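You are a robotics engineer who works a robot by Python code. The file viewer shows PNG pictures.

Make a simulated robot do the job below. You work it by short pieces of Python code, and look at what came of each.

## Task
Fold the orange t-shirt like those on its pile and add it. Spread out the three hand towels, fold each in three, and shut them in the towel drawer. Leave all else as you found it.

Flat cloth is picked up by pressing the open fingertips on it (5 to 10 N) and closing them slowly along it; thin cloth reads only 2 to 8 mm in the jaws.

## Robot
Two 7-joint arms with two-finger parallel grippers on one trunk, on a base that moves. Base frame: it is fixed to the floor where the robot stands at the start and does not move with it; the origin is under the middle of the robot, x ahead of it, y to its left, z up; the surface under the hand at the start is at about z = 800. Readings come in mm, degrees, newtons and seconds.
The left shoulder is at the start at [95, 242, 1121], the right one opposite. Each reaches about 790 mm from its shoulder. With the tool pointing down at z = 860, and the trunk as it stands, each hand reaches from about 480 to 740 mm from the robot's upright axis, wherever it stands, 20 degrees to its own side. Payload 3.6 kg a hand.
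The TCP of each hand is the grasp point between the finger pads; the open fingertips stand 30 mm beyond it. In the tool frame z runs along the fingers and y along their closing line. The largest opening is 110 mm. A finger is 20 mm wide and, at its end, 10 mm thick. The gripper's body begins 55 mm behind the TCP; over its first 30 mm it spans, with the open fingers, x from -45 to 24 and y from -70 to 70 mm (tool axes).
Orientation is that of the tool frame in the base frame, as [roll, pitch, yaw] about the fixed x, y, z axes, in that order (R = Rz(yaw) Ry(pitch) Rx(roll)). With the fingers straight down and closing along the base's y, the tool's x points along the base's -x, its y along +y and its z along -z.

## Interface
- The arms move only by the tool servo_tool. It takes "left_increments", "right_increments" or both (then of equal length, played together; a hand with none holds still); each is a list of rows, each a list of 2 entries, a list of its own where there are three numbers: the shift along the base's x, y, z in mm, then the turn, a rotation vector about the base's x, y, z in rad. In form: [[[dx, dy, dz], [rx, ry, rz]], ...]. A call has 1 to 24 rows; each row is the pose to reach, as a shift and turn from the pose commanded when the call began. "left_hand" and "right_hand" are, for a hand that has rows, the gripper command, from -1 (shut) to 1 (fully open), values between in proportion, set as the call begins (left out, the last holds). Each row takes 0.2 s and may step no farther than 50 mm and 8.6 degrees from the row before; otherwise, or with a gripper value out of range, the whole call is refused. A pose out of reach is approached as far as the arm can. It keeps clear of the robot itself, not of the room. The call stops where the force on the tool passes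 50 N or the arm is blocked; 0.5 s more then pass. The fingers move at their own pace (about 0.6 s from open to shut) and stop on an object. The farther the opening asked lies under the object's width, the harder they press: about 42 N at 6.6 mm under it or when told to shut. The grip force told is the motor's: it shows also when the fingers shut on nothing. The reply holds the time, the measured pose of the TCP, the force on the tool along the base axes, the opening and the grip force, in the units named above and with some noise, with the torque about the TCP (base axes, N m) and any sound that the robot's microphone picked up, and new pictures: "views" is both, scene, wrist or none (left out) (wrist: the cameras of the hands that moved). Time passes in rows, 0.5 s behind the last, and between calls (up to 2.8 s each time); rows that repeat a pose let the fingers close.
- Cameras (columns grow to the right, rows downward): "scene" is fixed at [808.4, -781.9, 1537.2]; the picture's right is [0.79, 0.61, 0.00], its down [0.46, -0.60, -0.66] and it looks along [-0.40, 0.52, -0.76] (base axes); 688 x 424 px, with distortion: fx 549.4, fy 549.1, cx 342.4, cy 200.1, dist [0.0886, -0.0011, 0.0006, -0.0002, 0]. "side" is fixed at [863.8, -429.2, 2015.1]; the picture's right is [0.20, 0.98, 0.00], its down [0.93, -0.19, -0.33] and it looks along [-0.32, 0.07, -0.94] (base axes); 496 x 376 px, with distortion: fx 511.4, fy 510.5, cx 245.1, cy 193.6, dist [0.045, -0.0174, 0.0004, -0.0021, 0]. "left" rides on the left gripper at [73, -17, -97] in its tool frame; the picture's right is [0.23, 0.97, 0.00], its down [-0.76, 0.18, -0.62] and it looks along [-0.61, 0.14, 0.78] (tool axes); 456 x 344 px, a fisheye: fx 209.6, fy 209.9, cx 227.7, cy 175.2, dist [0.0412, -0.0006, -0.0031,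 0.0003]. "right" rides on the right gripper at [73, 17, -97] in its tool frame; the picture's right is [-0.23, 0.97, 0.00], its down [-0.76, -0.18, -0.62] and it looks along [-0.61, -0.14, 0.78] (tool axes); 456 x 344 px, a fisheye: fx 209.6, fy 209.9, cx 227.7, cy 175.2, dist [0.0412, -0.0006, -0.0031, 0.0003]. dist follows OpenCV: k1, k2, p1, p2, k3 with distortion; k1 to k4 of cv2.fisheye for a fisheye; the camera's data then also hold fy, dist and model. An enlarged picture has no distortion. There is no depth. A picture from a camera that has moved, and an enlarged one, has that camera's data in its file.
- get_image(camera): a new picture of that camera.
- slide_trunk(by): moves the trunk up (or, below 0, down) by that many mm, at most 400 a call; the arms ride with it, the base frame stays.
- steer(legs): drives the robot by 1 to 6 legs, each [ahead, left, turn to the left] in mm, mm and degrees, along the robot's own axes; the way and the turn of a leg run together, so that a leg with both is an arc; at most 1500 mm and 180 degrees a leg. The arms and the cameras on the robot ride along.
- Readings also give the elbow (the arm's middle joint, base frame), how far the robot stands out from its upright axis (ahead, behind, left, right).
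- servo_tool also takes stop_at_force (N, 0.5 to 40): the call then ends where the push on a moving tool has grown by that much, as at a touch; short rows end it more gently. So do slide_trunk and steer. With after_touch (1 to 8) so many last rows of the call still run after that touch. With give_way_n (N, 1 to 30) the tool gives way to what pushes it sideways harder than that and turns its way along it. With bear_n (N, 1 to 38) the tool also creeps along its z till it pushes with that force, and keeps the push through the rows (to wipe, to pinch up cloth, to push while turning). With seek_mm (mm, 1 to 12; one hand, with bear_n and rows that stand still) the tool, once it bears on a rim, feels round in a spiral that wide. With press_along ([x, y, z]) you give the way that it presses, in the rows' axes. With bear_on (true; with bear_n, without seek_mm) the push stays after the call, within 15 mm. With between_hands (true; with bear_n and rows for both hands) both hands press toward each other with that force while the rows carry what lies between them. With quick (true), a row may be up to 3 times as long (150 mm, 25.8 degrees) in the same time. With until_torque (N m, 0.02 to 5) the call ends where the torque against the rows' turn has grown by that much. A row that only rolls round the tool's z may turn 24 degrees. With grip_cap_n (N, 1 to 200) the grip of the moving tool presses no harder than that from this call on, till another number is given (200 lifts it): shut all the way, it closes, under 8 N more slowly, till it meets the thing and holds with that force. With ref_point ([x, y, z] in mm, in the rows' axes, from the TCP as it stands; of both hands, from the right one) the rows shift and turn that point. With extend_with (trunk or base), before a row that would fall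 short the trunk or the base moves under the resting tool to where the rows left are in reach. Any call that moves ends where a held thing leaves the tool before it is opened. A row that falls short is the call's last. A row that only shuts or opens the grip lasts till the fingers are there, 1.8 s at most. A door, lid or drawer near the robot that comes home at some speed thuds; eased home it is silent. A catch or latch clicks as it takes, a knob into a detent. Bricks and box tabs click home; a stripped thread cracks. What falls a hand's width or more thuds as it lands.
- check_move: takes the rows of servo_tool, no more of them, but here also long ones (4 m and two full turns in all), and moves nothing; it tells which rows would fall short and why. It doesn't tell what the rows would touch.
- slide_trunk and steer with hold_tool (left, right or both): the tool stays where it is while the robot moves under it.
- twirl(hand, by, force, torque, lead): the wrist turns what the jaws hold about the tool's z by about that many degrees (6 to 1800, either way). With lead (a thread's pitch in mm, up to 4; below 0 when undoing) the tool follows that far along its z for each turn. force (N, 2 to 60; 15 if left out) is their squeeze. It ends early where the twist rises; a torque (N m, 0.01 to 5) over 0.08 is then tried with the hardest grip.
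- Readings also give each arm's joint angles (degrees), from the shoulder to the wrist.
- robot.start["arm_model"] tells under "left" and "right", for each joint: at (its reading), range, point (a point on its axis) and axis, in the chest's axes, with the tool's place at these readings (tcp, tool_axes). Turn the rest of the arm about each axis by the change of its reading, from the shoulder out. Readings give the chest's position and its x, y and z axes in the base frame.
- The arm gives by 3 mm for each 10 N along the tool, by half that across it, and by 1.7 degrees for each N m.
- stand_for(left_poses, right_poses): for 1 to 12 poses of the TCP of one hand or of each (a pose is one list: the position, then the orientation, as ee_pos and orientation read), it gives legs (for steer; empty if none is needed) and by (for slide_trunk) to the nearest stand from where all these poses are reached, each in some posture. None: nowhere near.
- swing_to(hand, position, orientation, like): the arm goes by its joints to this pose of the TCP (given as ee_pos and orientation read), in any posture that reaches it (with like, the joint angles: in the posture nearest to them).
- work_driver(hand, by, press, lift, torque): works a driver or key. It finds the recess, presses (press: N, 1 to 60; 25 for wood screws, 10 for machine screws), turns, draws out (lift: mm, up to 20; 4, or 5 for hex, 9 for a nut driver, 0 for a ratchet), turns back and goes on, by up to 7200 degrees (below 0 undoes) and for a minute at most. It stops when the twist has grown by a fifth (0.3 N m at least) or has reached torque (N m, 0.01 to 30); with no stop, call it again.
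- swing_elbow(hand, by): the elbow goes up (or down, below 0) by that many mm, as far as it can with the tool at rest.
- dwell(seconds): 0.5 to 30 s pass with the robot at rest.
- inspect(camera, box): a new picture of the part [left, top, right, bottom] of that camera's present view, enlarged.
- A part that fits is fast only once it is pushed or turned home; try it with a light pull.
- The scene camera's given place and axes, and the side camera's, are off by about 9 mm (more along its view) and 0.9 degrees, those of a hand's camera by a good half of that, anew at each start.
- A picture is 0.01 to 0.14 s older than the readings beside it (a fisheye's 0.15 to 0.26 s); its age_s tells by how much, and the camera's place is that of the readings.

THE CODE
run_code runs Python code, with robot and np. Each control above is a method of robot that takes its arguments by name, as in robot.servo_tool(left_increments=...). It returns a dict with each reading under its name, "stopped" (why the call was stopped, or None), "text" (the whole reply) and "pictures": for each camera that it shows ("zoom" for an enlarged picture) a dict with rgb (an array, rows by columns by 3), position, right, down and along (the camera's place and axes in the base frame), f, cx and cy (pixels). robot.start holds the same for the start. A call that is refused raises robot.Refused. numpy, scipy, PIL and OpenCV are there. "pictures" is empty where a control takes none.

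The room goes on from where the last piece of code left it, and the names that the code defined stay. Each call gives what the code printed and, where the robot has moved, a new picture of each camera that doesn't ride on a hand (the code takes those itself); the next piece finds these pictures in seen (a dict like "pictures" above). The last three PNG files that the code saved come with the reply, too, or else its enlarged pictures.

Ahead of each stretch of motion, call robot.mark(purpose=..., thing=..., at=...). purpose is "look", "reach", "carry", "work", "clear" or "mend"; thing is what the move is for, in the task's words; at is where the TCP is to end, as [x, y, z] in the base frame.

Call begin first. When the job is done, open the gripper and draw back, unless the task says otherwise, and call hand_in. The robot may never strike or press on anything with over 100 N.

Request:
begin()

```text
The code runs in /workdir/runs/start0.
t: 0.0
left_ee_pos: [409.4, -55.4, 1027.4]
left_orientation: [179.7, 0.3, -179.8]
left_wrist_force: [0.0, 0.0, 0.0]
left_wrist_torque: [0.0, 0.0, 0.0]
left_finger_gap: 109.9
left_finger_force: 0.2
left_joint angles: [120.5, 3.7, -91.1, 96.6, 142.0, -107.1, 126.8]
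left_elbow: [392.0, 233.0, 1218.9]
right_ee_pos: [310.1, -362.0, 913.5]
right_orientation: [-179.8, 0.2, -179.8]
right_wrist_force: [0.0, 0.0, 0.0]
right_wrist_torque: [0.0, 0.0, 0.0]
right_finger_gap: 109.9
right_finger_force: 0.0
right_joint angles: [1.3, 137.1, -18.5, 143.2, 112.1, -41.8, 54.7]
right_elbow: [162.9, -461.0, 1334.0]
trunk travel left (down, up): [-238.0, 525.0]
robot x, y, heading: [1.9, 3.6, 0.1]
stands out: [470.0, 270.0, 300.0, 540.0]
chest position: [75.7, -0.1, 1124.4]
chest axes: [[0.9778, 0.0, -0.2095], [0.0, 1.0, 0.0002], [0.2095, -0.0002, 0.9778]]
at 0 s; pictures: scene, side
```

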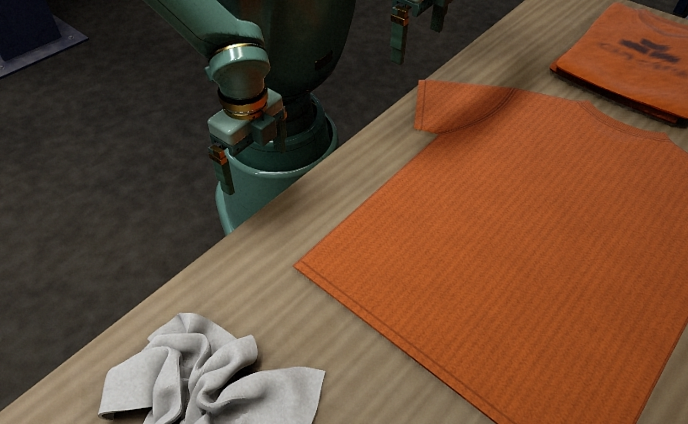

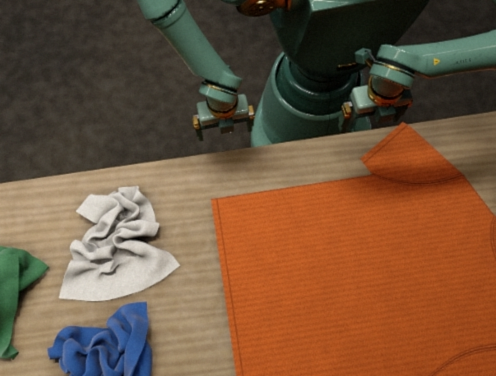

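```python
print(robot.start.keys())
print(robot.start['text'])
for k,v in robot.start['pictures'].items():
    print(k,{a:b for a,b in v.items() if a!='rgb'})
print(robot.start['arm_model'])
from PIL import Image
def save(p,name,scale=1):
    im=Image.fromarray(np.asarray(p['rgb']).astype(np.uint8))
    if scale!=1: im=im.resize((int(im.width*scale),int(im.height*scale)),Image.LANCZOS)
    im.save(name)
l=robot.get_image(camera='left'); r=robot.get_image(camera='right')
print(l['text'])
save(l['pictures']['left'],'l.png',2); save(r['pictures']['right'],'r.png',2)
print({a:b for a,b in l['pictures']['left'].items() if a!='rgb'})
```

```text
dict_keys(['stopped', 'text', 't', 'left_ee_pos', 'left_orientation', 'left_wrist_force', 'left_wrist_torque', 'left_finger_gap', 'left_finger_force', 'left_joint angles', 'left_elbow', 'right_ee_pos', 'right_orientation', 'right_wrist_force', 'right_wrist_torque', 'right_finger_gap', 'right_finger_force', 'right_joint angles', 'right_elbow', 'trunk travel left (down, up)', 'robot x, y, heading', 'stands out', 'chest position', 'chest axes', 'pictures', 'arm_model'])
t: 0.0
left_ee_pos: [409.4, -55.4, 1027.4]
left_orientation: [179.7, 0.3, -179.8]
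left_wrist_force: [0.0, 0.0, 0.0]
left_wrist_torque: [0.0, 0.0, 0.0]
left_finger_gap: 109.9
left_finger_force: 0.2
left_joint angles: [120.5, 3.7, -91.1, 96.6, 142.0, -107.1, 126.8]
left_elbow: [392.0, 233.0, 1218.9]
right_ee_pos: [310.1, -362.0, 913.5]
right_orientation: [-179.8, 0.2, -179.8]
right_wrist_force: [0.0, 0.0, 0.0]
right_wrist_torque: [0.0, 0.0, 0.0]
right_finger_gap: 109.9
right_finger_force: 0.0
right_joint angles: [1.3, 137.1, -18.5, 143.2, 112.1, -41.8, 54.7]
right_elbow: [162.9, -461.0, 1334.0]
trunk travel left (down, up): [-238.0, 525.0]
robot x, y, heading: [1.9, 3.6, 0.1]
stands out: [470.0, 270.0, 300.0, 540.0]
chest position: [75.7, -0.1, 1124.4]
chest axes: [[0.9778, 0.0, -0.2095], [0.0, 1.0, 0.0002], [0.2095, -0.0002, 0.9778]]
scene {'position': array([ 808.4, -781.9, 1537.2]), 'right': array([0.7937, 0.6083, 0.    ]), 'down': array([ 0.4594, -0.5994, -0.6555]), 'along': array([-0.3988,  0.5203, -0.7552]), 'f': 549.4, 'cx': 342.4, 'cy': 200.1, 'fy': 549.1, 'dist': array([ 0.0886, -0.0011,  0.0006, -0.0002,  0.    ]), 'model': 'radial', 'age_s': 0.031}
right {'position': array([ 237.2, -345. , 1011.1]), 'right': array([ 0.2238,  0.9747, -0.0017]), 'down': array([ 0.7599, -0.1734,  0.6265]), 'along': array([ 0.6103, -0.1415, -0.7794]), 'f': 209.6, 'cx': 227.7, 'cy': 175.2, 'fy': 209.9, 'dist': array([ 0.0412, -0.0006, -0.0031,  0.0003]), 'model': 'fisheye', 'age_s': 0.217}
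left {'position': array([ 336.8,  -73. , 1123.1]), 'right': array([-0.23  ,  0.9732,  0.0042]), 'down': array([0.7574, 0.1763, 0.6288]), 'along': array([ 0.6112,  0.1478, -0.7776]), 'f': 209.6, 'cx': 227.7, 'cy': 175.2, 'fy': 209.9, 'dist': array([ 0.0412, -0.0006, -0.0031,  0.0003]), 'model': 'fisheye', 'age_s': 0.208}
side {'position': array([ 863.8, -429.2, 2015.1]), 'right': array([0.2011, 0.9796, 0.    ]), 'down': array([ 0.9254, -0.19  , -0.3278]), 'along': array([-0.3211,  0.0659, -0.9447]), 'f': 511.4, 'cx': 245.1, 'cy': 193.6, 'fy': 510.5, 'dist': array([ 0.045 , -0.0174,  0.0004, -0.0021,  0.    ]), 'model': 'radial', 'age_s': 0.023}
{'left': {'at': [120.47, 3.72, -91.14, 96.65, 142.03, -107.14, 126.76], 'range': [[-66.0, 170.0], [-23.0, 147.0], [-147.0, 147.0], [2.0, 144.0], [-164.0, 164.0], [-164.0, 164.0], [-172.0, 172.0]], 'point': [[19.4, 173.9, 0.1], [19.4, 241.9, 0.1], [99.9, 248.0, 47.5], [289.6, 233.1, 158.6], [311.5, 139.6, 169.4], [304.9, -55.9, 161.1], [316.8, -55.7, 107.4]], 'axis': [[0.0, -1.0, 0.0002], [-0.5076, 0.0002, 0.8616], [-0.8598, -0.065, -0.5065], [0.5064, 0.0196, -0.8621], [0.034, 0.9985, 0.0427], [-0.7877, 0.5131, 0.3409], [-0.2158, -0.0052, 0.9764]], 'slides': [False, False, False, False, False, False, False], 'tcp': [345.9, -55.0, -24.5], 'tool_axes': [[-0.9764, -0.0036, -0.2158], [-0.0046, 1.0, 0.0043], [0.2158, 0.0052, -0.9764]]}, 'right': {'at': [1.3, 137.06, -18.47, 143.16, 112.06, -41.76, 54.66], 'range': [[-66.0, 170.0], [-23.0, 147.0], [-147.0, 147.0], [2.0, 144.0], [-164.0, 164.0], [-164.0, 164.0], [-172.0, 172.0]], 'point': [[19.4, -173.5, 0.2], [19.4, -241.5, 0.2], [17.8, -305.3, 68.7], [41.8, -460.8, 223.0], [117.7, -440.7, 166.5], [232.3, -361.2, 29.1], [244.0, -361.3, -24.7]], 'axis': [[0.0, -1.0, 0.0002], [-0.9997, 0.0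, -0.0232], [-0.017, -0.6811, 0.732], [0.3018, 0.6945, 0.6532], [0.5851, 0.406, -0.702], [0.7986, -0.4995, -0.3358], [0.2136, -0.0031, -0.9769]], 'slides': [False, False, False, False, False, False, False], 'tcp': [272.9, -361.7, -156.6], 'tool_axes': [[-0.9769, -0.004, -0.2136], [-0.0033, 1.0, -0.0039], [0.2136, -0.0031, -0.9769]]}}
taken
{'position': array([ 336.8,  -73. , 1123.1]), 'right': array([-0.23  ,  0.9732,  0.0042]), 'down': array([0.7574, 0.1763, 0.6288]), 'along': array([ 0.6112,  0.1478, -0.7776]), 'f': 209.6, 'cx': 227.7, 'cy': 175.2, 'fy': 209.9, 'dist': array([ 0.0412, -0.0006, -0.0031,  0.0003]), 'model': 'fisheye', 'age_s': 0.208}
at 0 s; pictures: l.png, r.png
```

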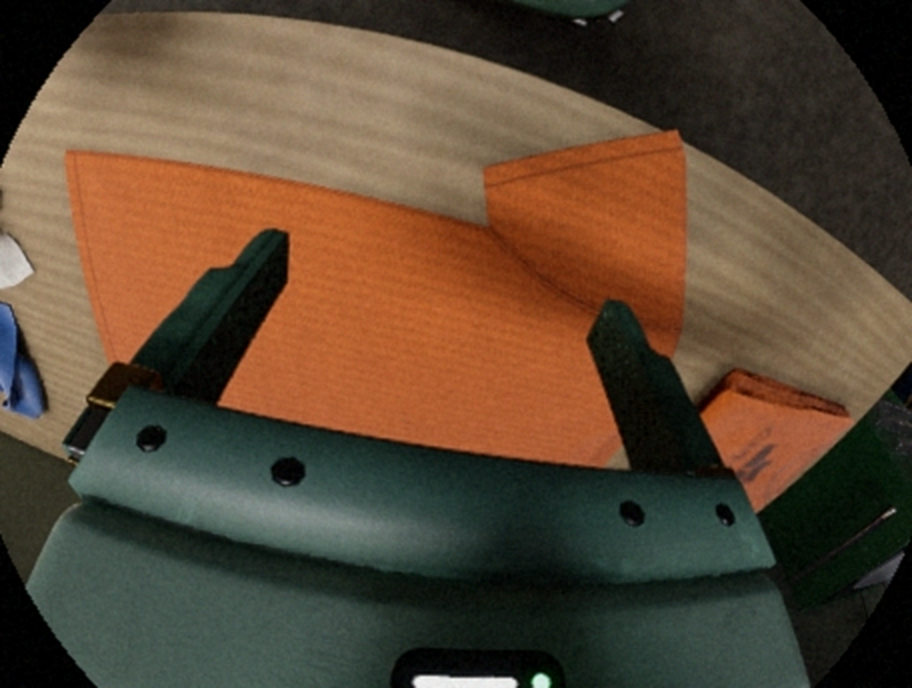

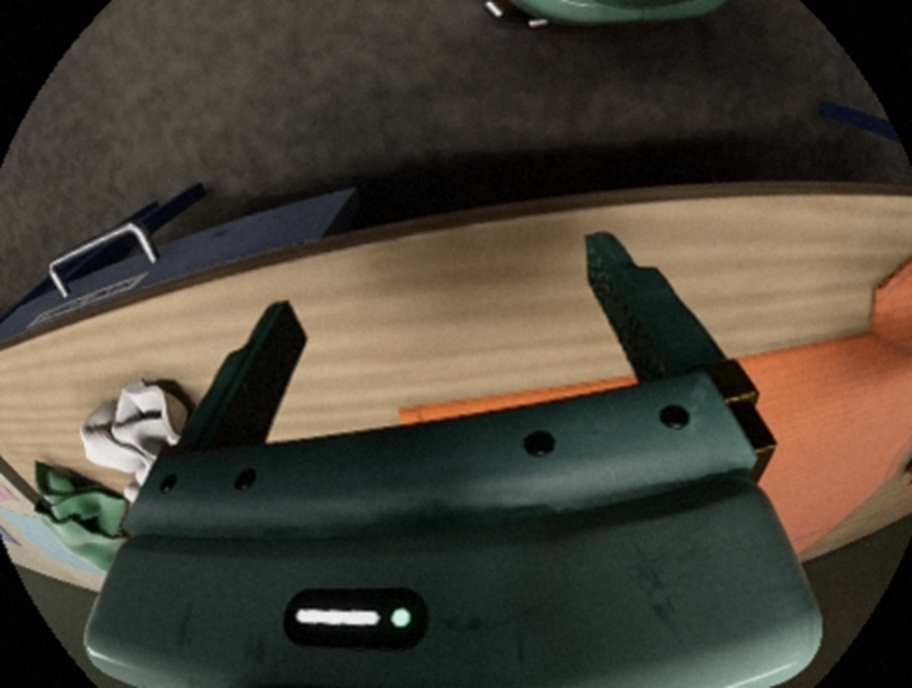

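```python
import cv2
from PIL import ImageDraw
def proj(p,P):
    P=np.asarray(P,float); d=P-p['position']
    x=d@p['right']; y=d@p['down']; z=d@p['along']
    f=p['f']; fy=p.get('fy',f); D=p.get('dist',None); m=p.get('model',None)
    if m=='fisheye':
        r=np.hypot(x,y); th=np.arctan2(r,z)
        td=th*(1+D[0]*th**2+D[1]*th**4+D[2]*th**6+D[3]*th**8)
        s=td/np.maximum(r,1e-9)
        u=f*x*s+p['cx']; v=fy*y*s+p['cy']
        bad=th>1.45
    else:
        zz=np.where(z>1e-6,z,1e-6); a=x/zz; b=y/zz
        bad=(z<=0)|(a*a+b*b>2.5)
        if D is not None and m is not None:
            r2=a*a+b*b; k=1+D[0]*r2+D[1]*r2**2+D[4]*r2**3
            a,b=a*k+2*D[2]*a*b+D[3]*(r2+2*a*a), b*k+D[2]*(r2+2*b*b)+2*D[3]*a*b
        u=f*a+p['cx']; v=fy*b+p['cy']
    u=np.where(bad,-1e4,u); v=np.where(bad,-1e4,v)
    return np.stack([u,v],-1)
def ray(p,u,v):
    f=p['f']; fy=p.get('fy',f); D=p.get('dist',None); m=p.get('model',None)
    K=np.array([[f,0,p['cx']],[0,fy,p['cy']],[0,0,1]],float)
    if m=='fisheye':
        a=(u-p['cx'])/f; b=(v-p['cy'])/fy; td=np.hypot(a,b); th=td
        for i in range(20): th=td/(1+D[0]*th**2+D[1]*th**4+D[2]*th**6+D[3]*th**8)
        s=np.sin(th)/max(td,1e-9); d=np.array([a*s,b*s,np.cos(th)])
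    elif m is not None:
        q=cv2.undistortPoints(np.array([[[u,v]]],float),K,np.array(D,float))[0,0]; d=np.array([q[0],q[1],1])
    else: d=np.array([(u-p['cx'])/f,(v-p['cy'])/fy,1])
    w=d[0]*p['right']+d[1]*p['down']+d[2]*p['along']
    return w/np.linalg.norm(w)
def bp(p,u,v,z=800):
    w=ray(p,u,v); t=(z-p['position'][2])/w[2]; return p['position']+t*w
def ortho(p,x0,x1,y0,y1,z=800,s=1.0,grid=100,name=None):
    # picture: up = +x, left = +y
    H=int((x1-x0)*s); W=int((y1-y0)*s)
    xs=x1-(np.arange(H)+.5)/s; ys=y1-(np.arange(W)+.5)/s
    X,Y=np.meshgrid(xs,ys,indexing='ij'); P=np.stack([X,Y,np.full_like(X,z)],-1)
    uv=proj(p,P).astype(np.float32)
    im=cv2.remap(np.asarray(p['rgb']).astype(np.uint8),uv[...,0],uv[...,1],cv2.INTER_CUBIC)
    raw=im.copy()
    if name:
        I=Image.fromarray(im); d=ImageDraw.Draw(I,'RGBA')
        if grid:
            for x in range(int(np.ceil(x0/grid))*grid,int(x1)+1,grid):
                d.line([(0,(x1-x)*s),(W,(x1-x)*s)],fill=(0,255,255,70)); d.text((2,(x1-x)*s+1),str(x),fill=(255,255,0,255))
            for y in range(int(np.ceil(y0/grid))*grid,int(y1)+1,grid):
                d.line([((y1-y)*s,0),((y1-y)*s,H)],fill=(0,255,255,70)); d.text(((y1-y)*s+2,2),str(y),fill=(255,255,0,255))
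        I.save(name)
    return raw
S0=robot.start['pictures']
ortho(S0['scene'],100,1300,-1200,700,s=0.6,name='a.png')
ortho(S0['side'],100,1300,-1200,700,s=0.6,name='b.png')
ortho(l['pictures']['left'],100,1300,-1200,900,s=0.6,name='c.png')
```

```text
at 0 s; pictures: a.png, b.png, c.png
```

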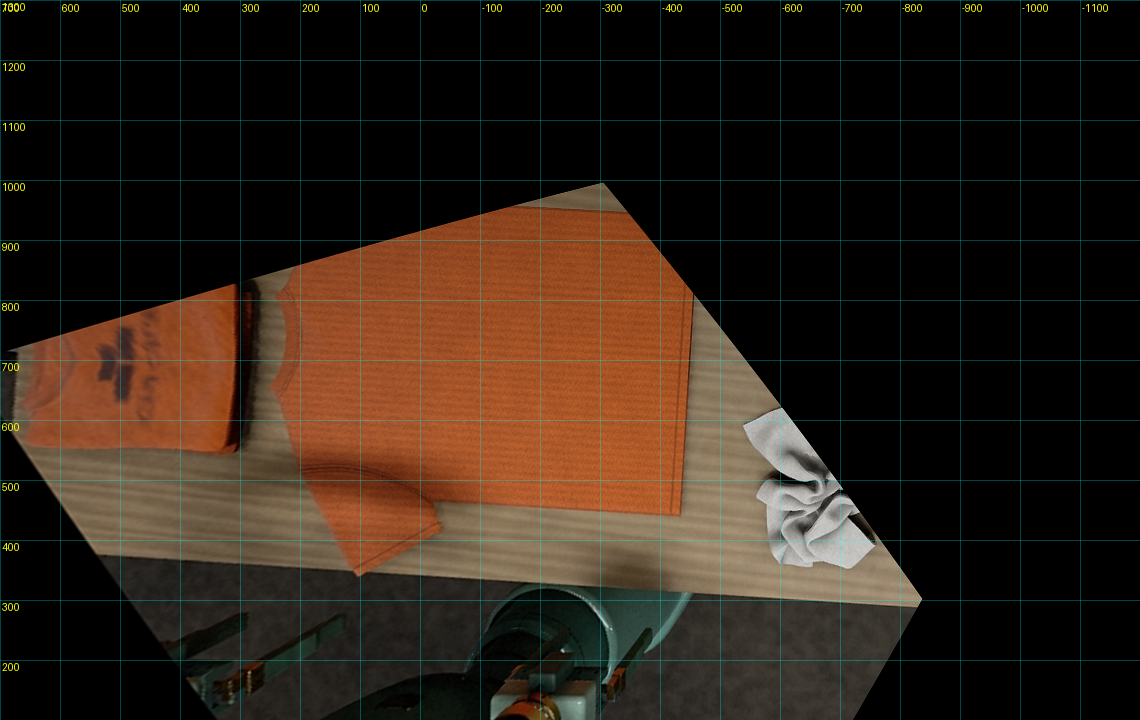

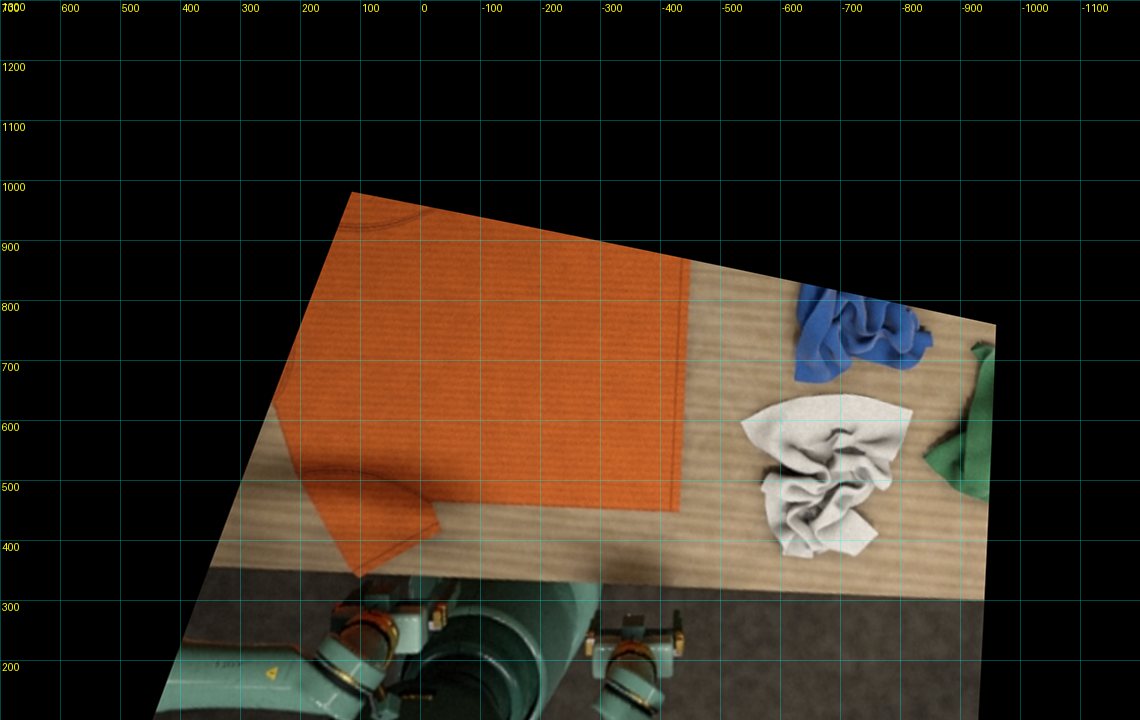

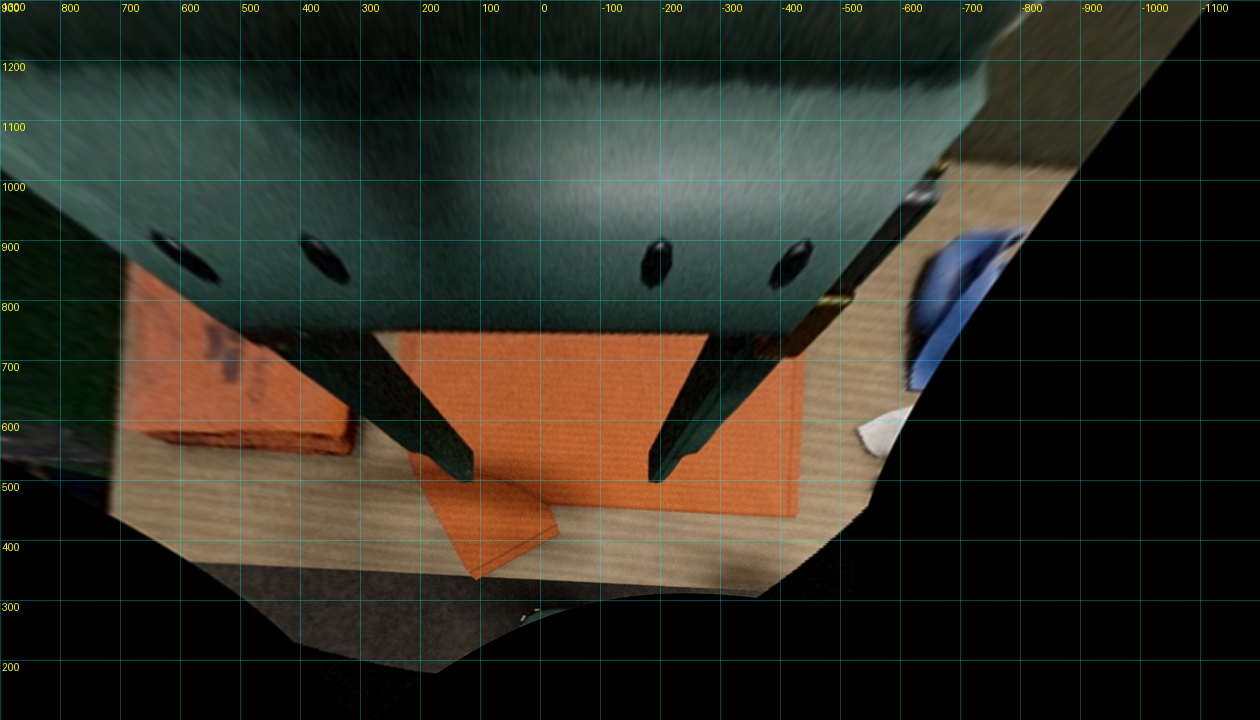

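```python
z=robot.inspect(camera='scene',box=[530,0,688,140]); save(z['pictures']['zoom'],'a.png'); print(z['pictures']['zoom']['rgb'].shape, {a:b for a,b in z['pictures']['zoom'].items() if a!='rgb'})
z2=robot.inspect(camera='left',box=[335,170,440,270]); save(z2['pictures']['zoom'],'b.png')
z3=robot.inspect(camera='right',box=[0,70,200,200]); save(z3['pictures']['zoom'],'c.png')
```

```text
(420, 688, 3) {'position': array([ 808.4, -781.9, 1537.2]), 'right': array([0.7937, 0.6083, 0.    ]), 'down': array([ 0.4594, -0.5994, -0.6555]), 'along': array([-0.3988,  0.5203, -0.7552]), 'f': 1675.2, 'cx': -416.2, 'cy': 598.2, 'age_s': 0.031}
at 0 s; pictures: a.png, b.png, c.png
```

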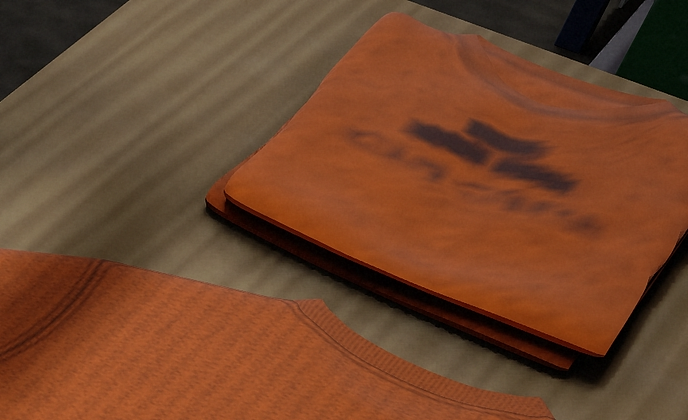

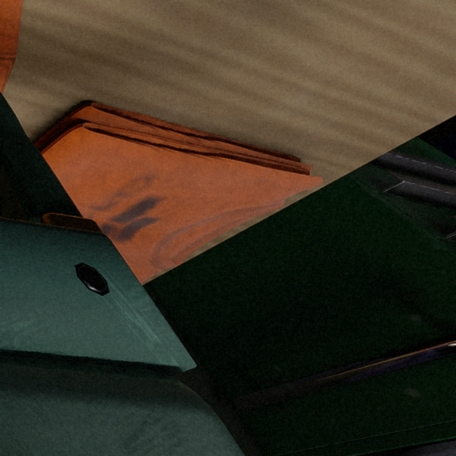

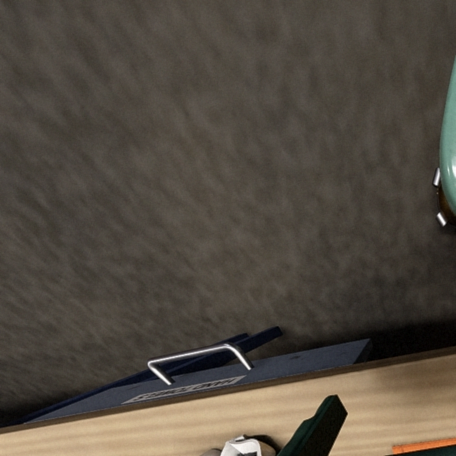

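```python
def tri(obs):
    A=np.zeros((3,3)); b=np.zeros(3)
    for p,u,v in obs:
        w=ray(p,u,v); M=np.eye(3)-np.outer(w,w); A+=M; b+=M@p['position']
    X=np.linalg.solve(A,b)
    return X.round(1),[np.round(np.linalg.norm(np.cross(X-p['position'],ray(p,u,v))),1) for p,u,v in obs]
Z=z['pictures']['zoom'];Z2=z2['pictures']['zoom']
print({a:b for a,b in Z2.items() if a!='rgb'})
print(tri([(Z,226,193),(Z2,82,124)]), tri([(Z,207,203),(Z2,87,103)]), tri([(Z,393,13),(Z2,320,177)]))
ortho(Z,450,1000,200,800,z=835,s=1.4,grid=50,name='a.png')
zz=robot.inspect(camera='scene',box=[540,30,620,110]); save(zz['pictures']['zoom'],'b.png',1.5)
zz=robot.inspect(camera='left',box=[345,175,430,225]); save(zz['pictures']['zoom'],'c.png',2)
```

```text
{'position': array([ 336.8,  -73. , 1123.1]), 'right': array([-0.23  ,  0.9732,  0.0042]), 'down': array([0.7574, 0.1763, 0.6288]), 'along': array([ 0.6112,  0.1478, -0.7776]), 'f': 417.6, 'cx': -232.0, 'cy': 82.0, 'age_s': 0.208}
(array([558.6, 312.8, 813.6]), [np.float64(2.9), np.float64(2.9)]) (array([545.5, 322.9, 793.1]), [np.float64(2.6), np.float64(2.6)]) (array([565.9, 626.6, 818.9]), [np.float64(5.3), np.float64(5.3)])
at 0 s; pictures: a.png, b.png, c.png
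```

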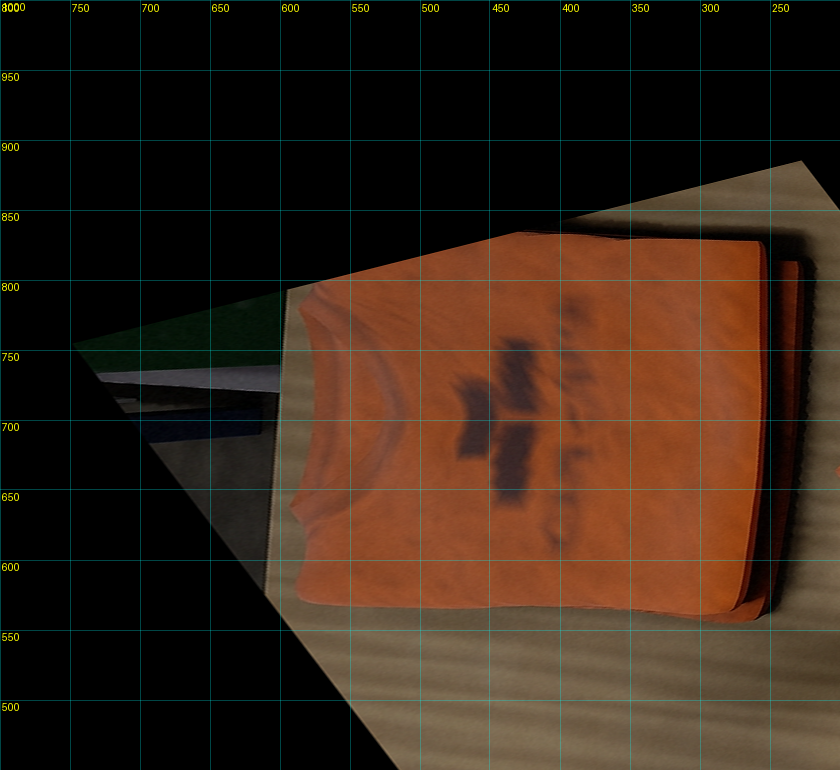

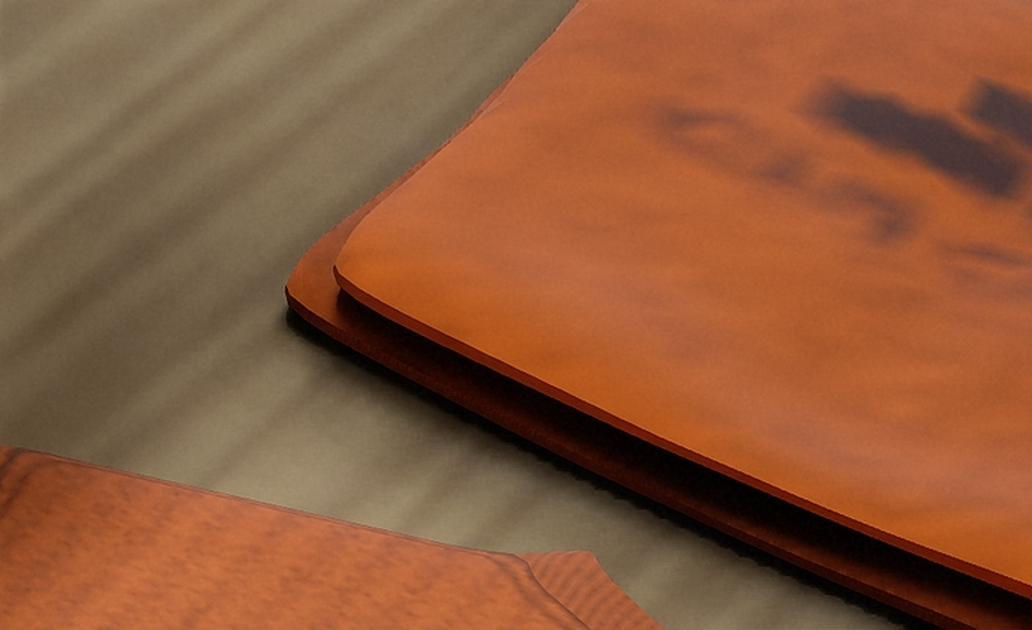

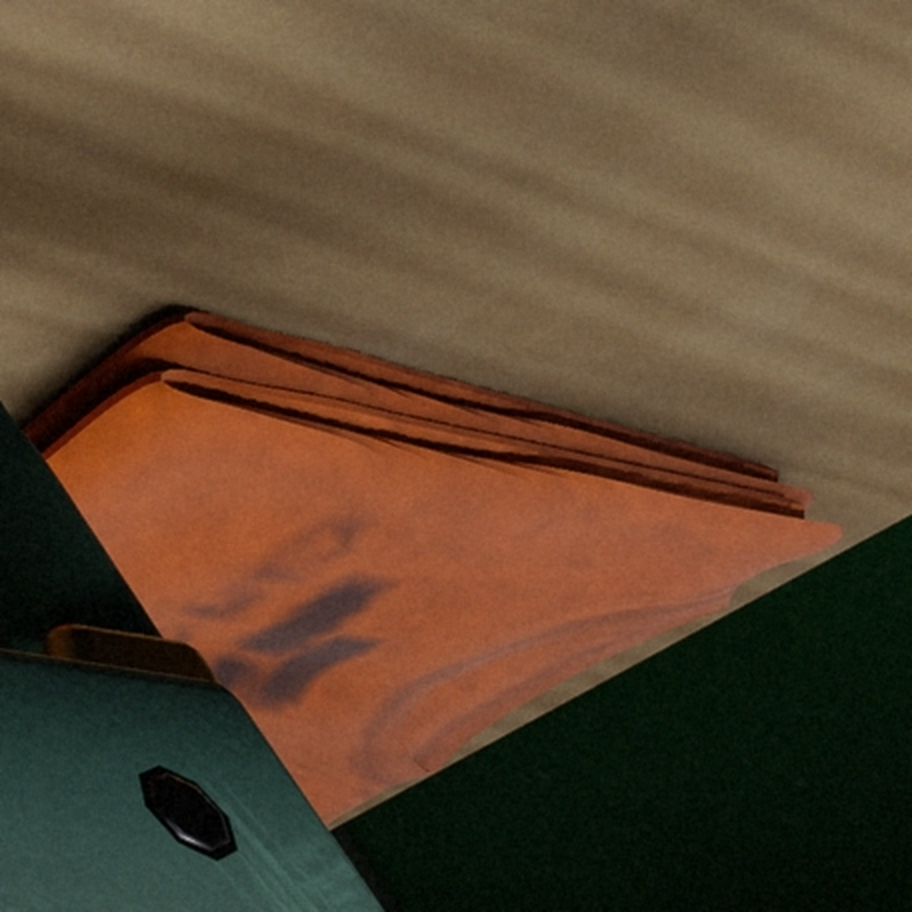

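```python
for x in [380,450,700,800,900,950,1000,1080]:
    for pitch in [0,30]:
        try:
            r_=robot.stand_for(left_poses=[[x,100,830,180,pitch,180]],right_poses=[[x,-400,830,180,pitch,180]])
            print(x,pitch,r_['text'].replace('\n',' | ')[:300])
        except Exception as e: print(x,pitch,'ERR',e)
from scipy.spatial.transform import Rotation as Rot
print(Rot.from_euler('xyz',[180,30,180],degrees=True).as_matrix().round(2))
```

```text
380 0 legs: [] | by: 0.0
380 30 legs: [] | by: 0.0
450 0 legs: [] | by: 0.0
450 30 legs: [] | by: 0.0
700 0 legs: [[150.0, -75.0, 0.0]] | by: 0.0
700 30 legs: [[75.0, 0.0, 0.0]] | by: 0.0
800 0 legs: [[225.0, -75.0, 0.0]] | by: 0.0
800 30 legs: [[150.0, -75.0, 0.0]] | by: 0.0
900 0 legs: None | by: None
900 30 legs: [[225.0, -75.0, 0.0]] | by: 0.0
950 0 legs: None | by: None
950 30 legs: [[225.0, -75.0, 0.0]] | by: 0.0
1000 0 legs: None | by: None
1000 30 legs: None | by: None
1080 0 legs: None | by: None
1080 30 legs: None | by: None
[[-0.87  0.    0.5 ]
 [ 0.    1.    0.  ]
 [-0.5   0.   -0.87]]
at 0 s; pictures: scene, side
```

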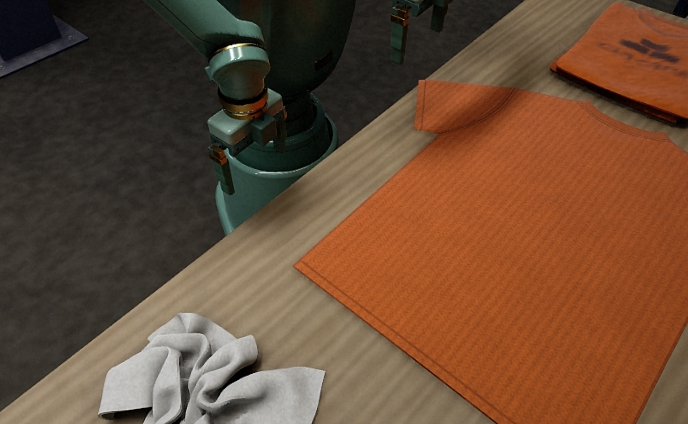

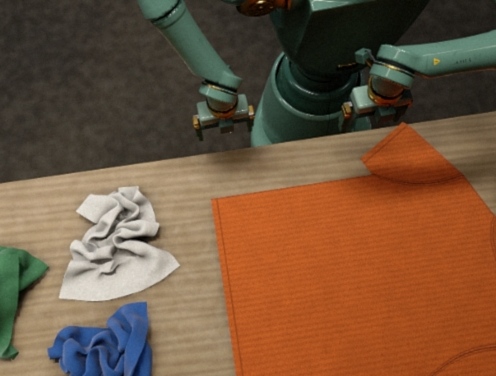

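```python
z=robot.inspect(camera='scene',box=[150,0,450,260]); save(z['pictures']['zoom'],'a.png',1.5)
z=robot.inspect(camera='right',box=[0,190,110,320]); save(z['pictures']['zoom'],'b.png',1.5)
z=robot.inspect(camera='right',box=[350,190,456,330]); save(z['pictures']['zoom'],'c.png',1.5)
```

```text
at 0 s; pictures: a.png, b.png, c.png
```

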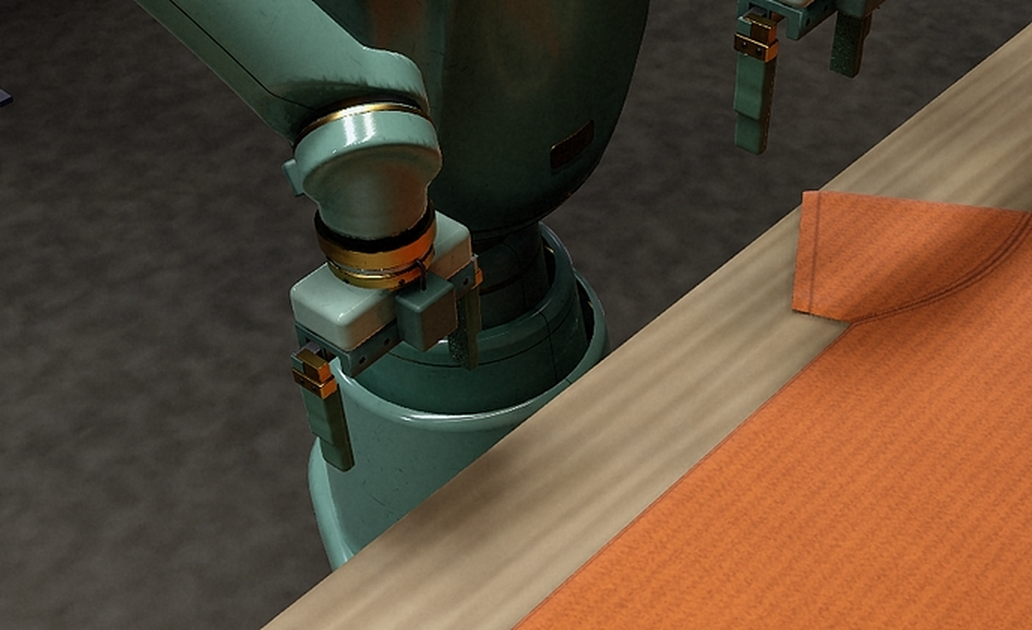

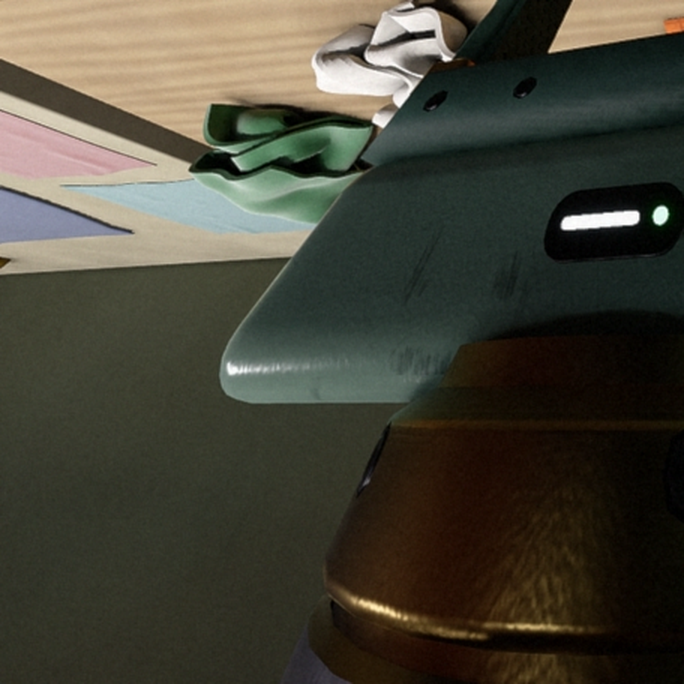

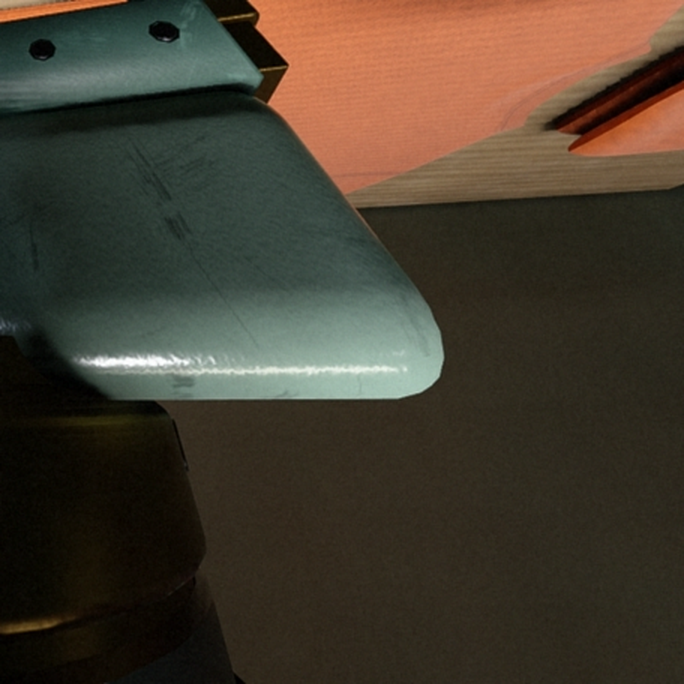

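```python
zs=robot.inspect(camera='side',box=[200,0,496,225])['pictures']['zoom']
zc=robot.inspect(camera='scene',box=[150,0,450,260])['pictures']['zoom']
def overlay(p,curves,name,scale=2):
    im=Image.fromarray(np.asarray(p['rgb']).astype(np.uint8)); im=im.resize((int(im.width*scale),int(im.height*scale)),Image.LANCZOS)
    d=ImageDraw.Draw(im)
    cols=['yellow','cyan','magenta','lime','red','white']
    for i,c in enumerate(curves):
        uv=(proj(p,np.array(c,float))+.5)*scale
        if len(uv)==1: d.ellipse([uv[0,0]-3,uv[0,1]-3,uv[0,0]+3,uv[0,1]+3],outline=cols[i%6])
        else: d.line([tuple(q) for q in uv if q[0]>-5e3],fill=cols[i%6])
    im.save(name)
def circ(r,z,c=(0,0)): return [[c[0]+r*np.cos(a),c[1]+r*np.sin(a),z] for a in np.linspace(0,2*np.pi,60)]
cs=[circ(130,800),circ(130,600),circ(170,500),circ(270,200),circ(140,1000,(50,0))]
overlay(zs,cs,'a.png',2); overlay(zc,cs,'b.png',1.5)
```

```text
at 0 s; pictures: a.png, b.png
```

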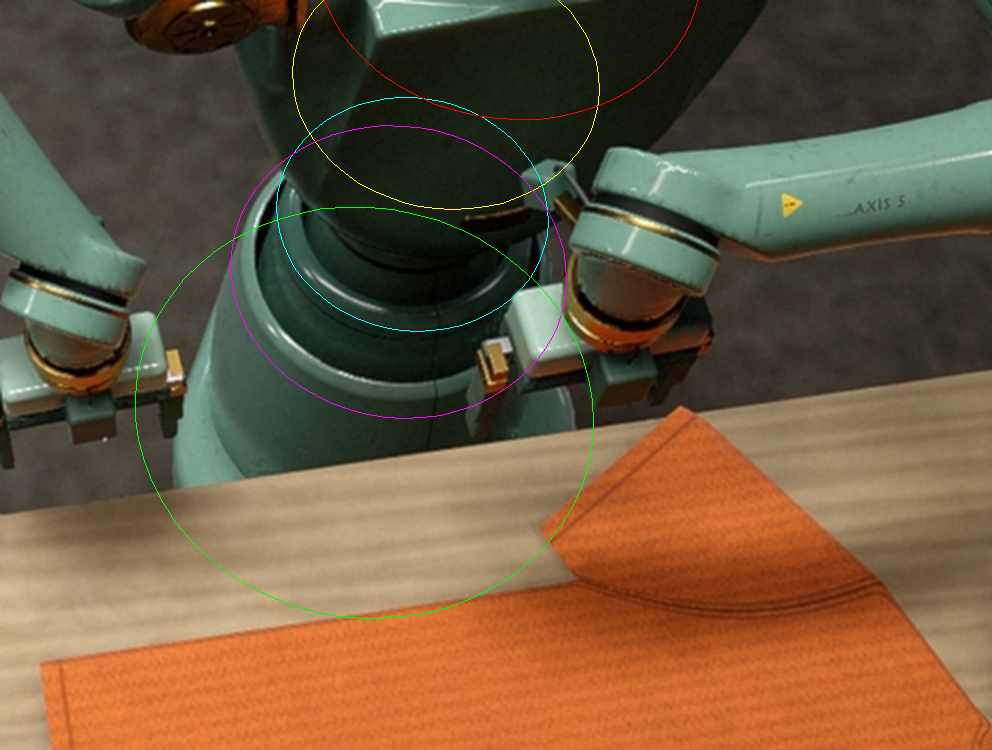

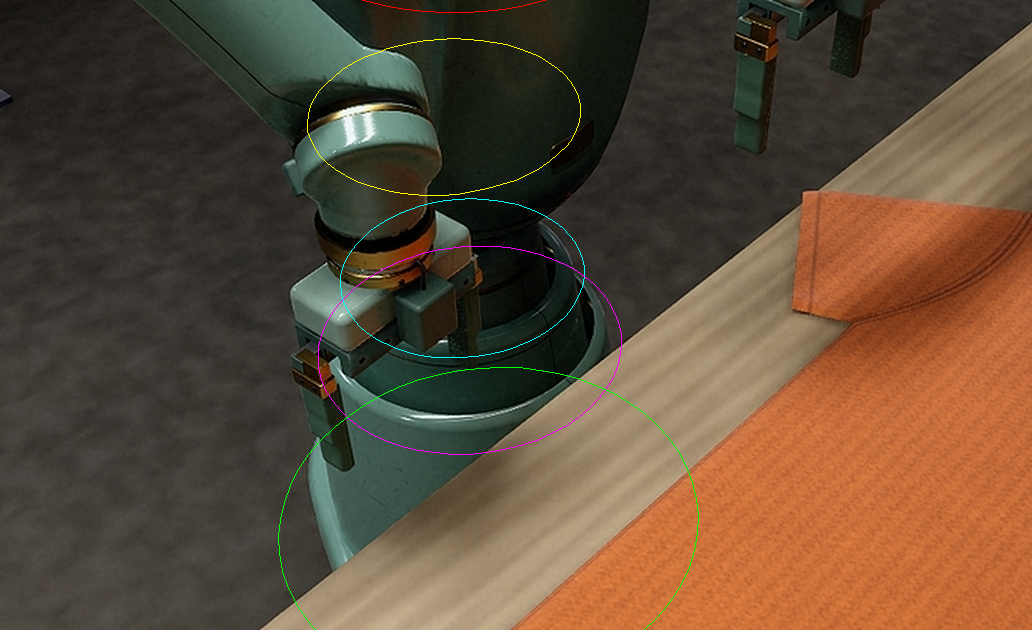

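```python
from scipy.interpolate import PchipInterpolator, CubicSpline
from scipy.spatial.transform import Slerp, RotationSpline
from scipy.optimize import least_squares
ST={'r':robot.start}
R0=Rot.from_euler('xyz',[180,0,180],degrees=True)
def ori(yaw=0,tilt=0,roll=0):
    # yaw about base z; tilt>0: fingers lean to the hand's "ahead"; roll>0: fingers lean to its left
    return Rot.from_euler('z',yaw,degrees=True)*Rot.from_euler('x',roll,degrees=True)*Rot.from_euler('y',-tilt,degrees=True)*R0
def upd(r):
    if 'left_ee_pos' in r: ST['r']=r
    return r
def pose(h):
    r=ST['r']; return np.array(r[h+'_ee_pos'],float),Rot.from_euler('xyz',r[h+'_orientation'],degrees=True)
def tip(h):
    p,R=pose(h); return p+R.apply([0,0,30])
def tcp_of(t,R): return np.array(t,float)-R.apply([0,0,30])
def show(r=None):
    r=r or ST['r']
    print('t',r['t'],'stopped',r['stopped'],'base',r['robot x, y, heading'],'chest',r['chest position'])
    for h in ('left','right'):
        if h+'_ee_pos' in r:
            print(' ',h,'tip',tip(h).round(1),'ori',r[h+'_orientation'],'F',r[h+'_wrist_force'],'gap',r[h+'_finger_gap'],r[h+'_finger_force'],'q',np.round(r[h+'_joint angles']).astype(int).tolist(),'elb',np.round(r[h+'_elbow']).astype(int).tolist())
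    for k in r:
        if 'sound' in k: print(' ',k,r[k])
def sample(ways,step=35,astep=7,ease=True,lin=False):
    # ways: {hand:[(tip,R),...]} all the same length; returns {hand:[(tcp,R)...]}
    W={h:[(tip(h),pose(h)[1])]+[(np.array(p,float),R) for p,R in w] for h,w in ways.items()}
    n=len(next(iter(W.values())))
    seg=[max(max(np.linalg.norm(w[i+1][0]-w[i][0])/step,np.degrees((w[i+1][1]*w[i][1].inv()).magnitude())/astep) for w in W.values())+1e-3 for i in range(n-1)]
    T=np.r_[0,np.cumsum(seg)]; tt=np.linspace(0,T[-1],600)
    D={}
    for h,w in W.items():
        P=np.array([a for a,b in w])
        pos=np.stack([np.interp(tt,T,P[:,k]) for k in range(3)],1) if (lin or n==2) else PchipInterpolator(T,P)(tt)
        rr=Slerp(T,Rot.concatenate([b for a,b in w]))(np.clip(tt,0,T[-1]))
        D[h]=(pos-rr.apply([0,0,30]),rr)
    c=np.max([np.maximum(np.linalg.norm(np.diff(p,axis=0),axis=1)/step,np.degrees((rr[1:]*rr[:-1].inv()).magnitude())/astep) for p,rr in D.values()],0)
    C=np.r_[0,np.cumsum(c+1e-9)]; L=C[-1]
    N=max(1,int(np.ceil(L+(1.0 if ease and L>1.5 else 0))))
    w=np.ones(N)
    if ease and N>2: w[0]=.5; w[-1]=.5
    s=np.cumsum(w)/w.sum()*L
    idx=np.clip(np.searchsorted(C,s-1e-9),0,599); idx[-1]=599
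    return {h:[(p[i],rr[int(i)]) for i in idx] for h,(p,rr) in D.items()}
def rows_of(h,lst):
    p0,r0=pose(h)
    return [[(p-p0).round(2).tolist(),(R*r0.inv()).as_rotvec().round(5).tolist()] for p,R in lst]
def gapcmd(g): return float(np.clip(g/110*2-1,-1,1))
def go(left=None,right=None,lg=None,rg=None,step=35,astep=7,hold=0,check=False,lin=False,ease=True,**kw):
    ways={h:w for h,w in (('left',left),('right',right)) if w}
    S=sample(ways,step,astep,ease,lin)
    for h in S: S[h]+= [S[h][-1]]*hold
    N=len(next(iter(S.values())))
    if check:
        ii=sorted(set(np.linspace(0,N-1,min(N,24)).round().astype(int)))
        r=robot.check_move(**{h+'_increments':rows_of(h,[S[h][i] for i in ii]) for h in S}); print(N,'rows:',r['text']); return r
    k=int(np.ceil(N/24)); b=np.linspace(0,N,k+1).round().astype(int)
    for j in range(k):
        a={h+'_increments':rows_of(h,S[h][b[j]:b[j+1]]) for h in S}
        if j==0:
            if lg is not None: a['left_hand']=gapcmd(lg)
            if rg is not None: a['right_hand']=gapcmd(rg)
        r=upd(robot.servo_tool(**a,**kw))
        if r['stopped']: print('STOPPED',r['stopped']); break
        e=max(np.linalg.norm(pose(h)[0]-S[h][b[j+1]-1][0]) for h in S)
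        if e>12 and not kw.get('bear_n'): print('SHORT by',round(e,1)); print(r['text']); break
    return r
AM=robot.start['arm_model']
def fk(h,q):
    m=AM[h]; R=np.eye(3); t=np.zeros(3); pts=[]
    for i in range(7):
        a=np.array(m['axis'][i]); a=a/np.linalg.norm(a); p=np.array(m['point'][i]); pts.append(R@p+t)
        Ri=Rot.from_rotvec(a*np.radians(q[i]-m['at'][i])).as_matrix()
        t=t+R@(p-Ri@p); R=R@Ri
    return R@np.array(m['tcp'])+t, R@np.array(m['tool_axes']).T, pts
def chest(base=None,dz=0):
    r=ST['r']; C=np.array(r['chest position'],float); A=np.array(r['chest axes']).T; b=np.array(r['robot x, y, heading'],float)
    if base is not None:
        Rz=Rot.from_euler('z',base[2]-b[2],degrees=True).as_matrix()
        C=Rz@(C-[b[0],b[1],0])+[base[0],base[1],0]; A=Rz@A
    return C+[0,0,dz],A
def ik(h,t,R,base=None,dz=0,q0=None):
    C,A=chest(base,dz); p=A.T@(tcp_of(t,R)-C); M=A.T@R.as_matrix()
    rg=np.array(AM[h]['range']); q0=np.clip(np.array(q0 if q0 is not None else ST['r'][h+'_joint angles'],float),rg[:,0]+1,rg[:,1]-1)
    def f(q):
        P,Q,_=fk(h,q); return np.r_[P-p,200*Rot.from_matrix(Q@M.T).as_rotvec(),0.01*(q-q0)]
    s=least_squares(f,q0,bounds=(rg[:,0],rg[:,1]),max_nfev=60)
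    return round(float(np.linalg.norm(s.fun[:6])),1),s.x.round()
def reach(h,t,R,base=None,dz=0):
    # wrist distance from the shoulder: about 245..595 is usable
    C,A=chest(base,dz); S=C+A@np.array(AM[h]['point'][1]); W=np.array(t,float)-R.apply([0,0,220]); return int(np.linalg.norm(W-S))
for h in ('left','right'):
    q=np.array(AM[h]['at']); q[3]=2; P,Q,pts=fk(h,q); print(np.linalg.norm(pts[5]-pts[1]), np.linalg.norm(P-pts[5]))
    q[3]=144; P,Q,pts=fk(h,q); print(np.linalg.norm(pts[5]-pts[1]))
    q[3]=25; P,Q,pts=fk(h,q); print(np.linalg.norm(pts[5]-pts[1]))
sd=S0['side']; sc=S0['scene']; lf=l['pictures']['left']
for nm,o in dict(hemN=[(sd,212.5,198.5),(sc,293.5,265.5),(lf,32.5,75)],cufA=[(sd,403.5,121.5),(sc,419,80),(lf,339,64.5)],cufB=[(sd,361,158.5),(sc,414,129),(lf,241.5,84)],pit=[(sd,373,173.5),(sc,437.5,134),(lf,244.5,113.5)]).items():
    print(nm,tri(o),[bp(*a)[:2].round() for a in o])
```

```text
600.8903011382356 190.07674765736073
241.95739444026225
598.3890262902331
601.0187390247772 190.08708530565676
241.92432917927724
598.4997222425271
hemN (array([ 441.2, -429.2,  795. ]), [np.float64(4.6), np.float64(2.3), np.float64(2.3)]) [array([ 447., -427.]), array([ 441., -432.]), array([ 438., -426.])]
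cufA (array([333.8, 111.3, 791.6]), [np.float64(2.2), np.float64(2.1), np.float64(1.8)]) [array([337., 105.]), array([341., 103.]), array([332., 108.])]
cufB (array([413.8, -30.6, 792.2]), [np.float64(0.4), np.float64(0.6), np.float64(0.9)]) [array([417., -33.]), array([418., -38.]), array([411., -32.])]
pit (array([460.3, -13.1, 792.4]), [np.float64(1.3), np.float64(1.5), np.float64(0.7)]) [array([463., -14.]), array([463., -22.]), array([458., -15.])]
at 0 s; pictures: none, as the robot has not moved
```

```python
TH=-2.45
Rt=Rot.from_euler('z',TH,degrees=True)
def T(x,y,z=0): return Rt.apply([x,y,z])      # table-aligned -> base
def Ti(p): 
    p=np.array(p,float); 
    if p.shape[-1]==2: p=np.r_[p,0]
    return Rt.inv().apply(p)
def tor(yaw=0,tilt=0,roll=0): return ori(yaw+TH,tilt,roll)
def base_t():
    b=ST['r']['robot x, y, heading']; q=Ti([b[0],b[1],0]); return np.array([q[0],q[1],b[2]-TH])
def drive(x,y,hd=0,**kw):
    b=base_t(); d=Rot.from_euler('z',-b[2],degrees=True).apply([x-b[0],y-b[1],0]); a=np.radians(hd-b[2])
    if abs(a)>1e-3:
        M=np.array([[np.sin(a),-(1-np.cos(a))],[1-np.cos(a),np.sin(a)]])/a; d=np.linalg.solve(M,d[:2])
    r=upd(robot.steer(legs=[[round(float(d[0]),1),round(float(d[1]),1),round(float(hd-b[2]),1)]],**kw))
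    print('drive ->',base_t().round(1),r['stopped']); return r
def mark(p,th,at): robot.mark(purpose=p,thing=th,at=[round(float(v),1) for v in at])
def cam(c): return robot.get_image(camera=c)['pictures'][c]
mark('reach','orange t-shirt',[387,47,870])
drive(-30,-165,0); show()
L1=[(np.array([400,-60,960.]),tor(12,15))]; R1=[(np.array([400,-450,880.]),tor(0,10))]
go(left=L1+[(np.array([387,47,830.]),tor(32,15))],right=R1+[(np.array([458,-389,830.]),tor(0,15))],check=True)
```

```text
drive -> [ -33.1 -167.5   -0. ] None
t 2.1 stopped None base [-40.2, -165.9, -2.5] chest [36.1, -171.1, 1124.4]
  left tip [ 367.2 -241.3  997.9] ori [179.7, 0.3, 177.6] F [-0.2, -0.4, 0.0] gap 109.9 0.1 q [120, 4, -91, 97, 142, -107, 127] elb [363, 47, 1219]
  right tip [ 254.1 -543.2  883.4] ori [-179.9, 0.2, 177.6] F [-0.2, -0.6, -0.5] gap 109.9 0.0 q [1, 137, -18, 143, 112, -42, 55] elb [103, -635, 1334]
12 rows: every row is in reach
at 2 s; pictures: scene, side
```

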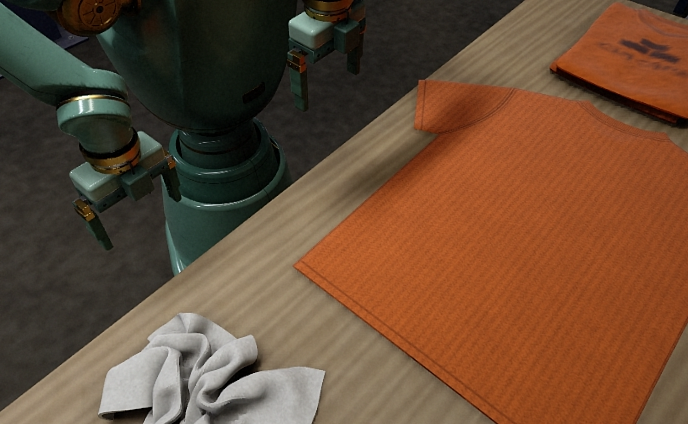

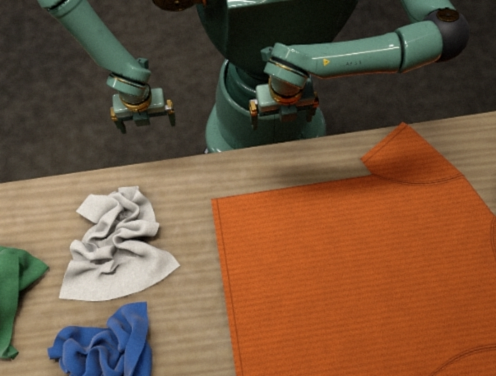

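```python
dr0=cam('right')
zd=robot.inspect(camera='right',box=[20,60,230,170])['pictures']['zoom']; save(zd,'a.png',2)
go(left=[(np.array([400,-70,960.]),tor(12,20))],right=[(np.array([385,-450,875.]),tor(0,15))],lg=60,rg=60)
show()
pl=cam('left'); pr=cam('right')
save(pl,'b.png',2); ortho(pl,200,1300,-800,800,z=795,s=0.7,name='c.png')
```

```text
t 4.6 stopped None base [-40.2, -165.5, -2.5] chest [36.5, -170.7, 1124.5]
  left tip [399.8 -69.7 960.2] ori [179.9, 20.0, -170.5] F [-0.5, -0.4, 0.1] gap 59.6 0.1 q [122, 33, -100, 131, 117, -105, 143] elb [335, 203, 1210]
  right tip [ 384.3 -449.6  875.3] ori [179.8, 14.9, 177.6] F [0.1, -1.0, -0.3] gap 60.0 0.1 q [-30, 134, 24, 134, 92, -53, 94] elb [205, -637, 1270]
at 5 s; pictures: scene, side, a.png, b.png, c.png
```

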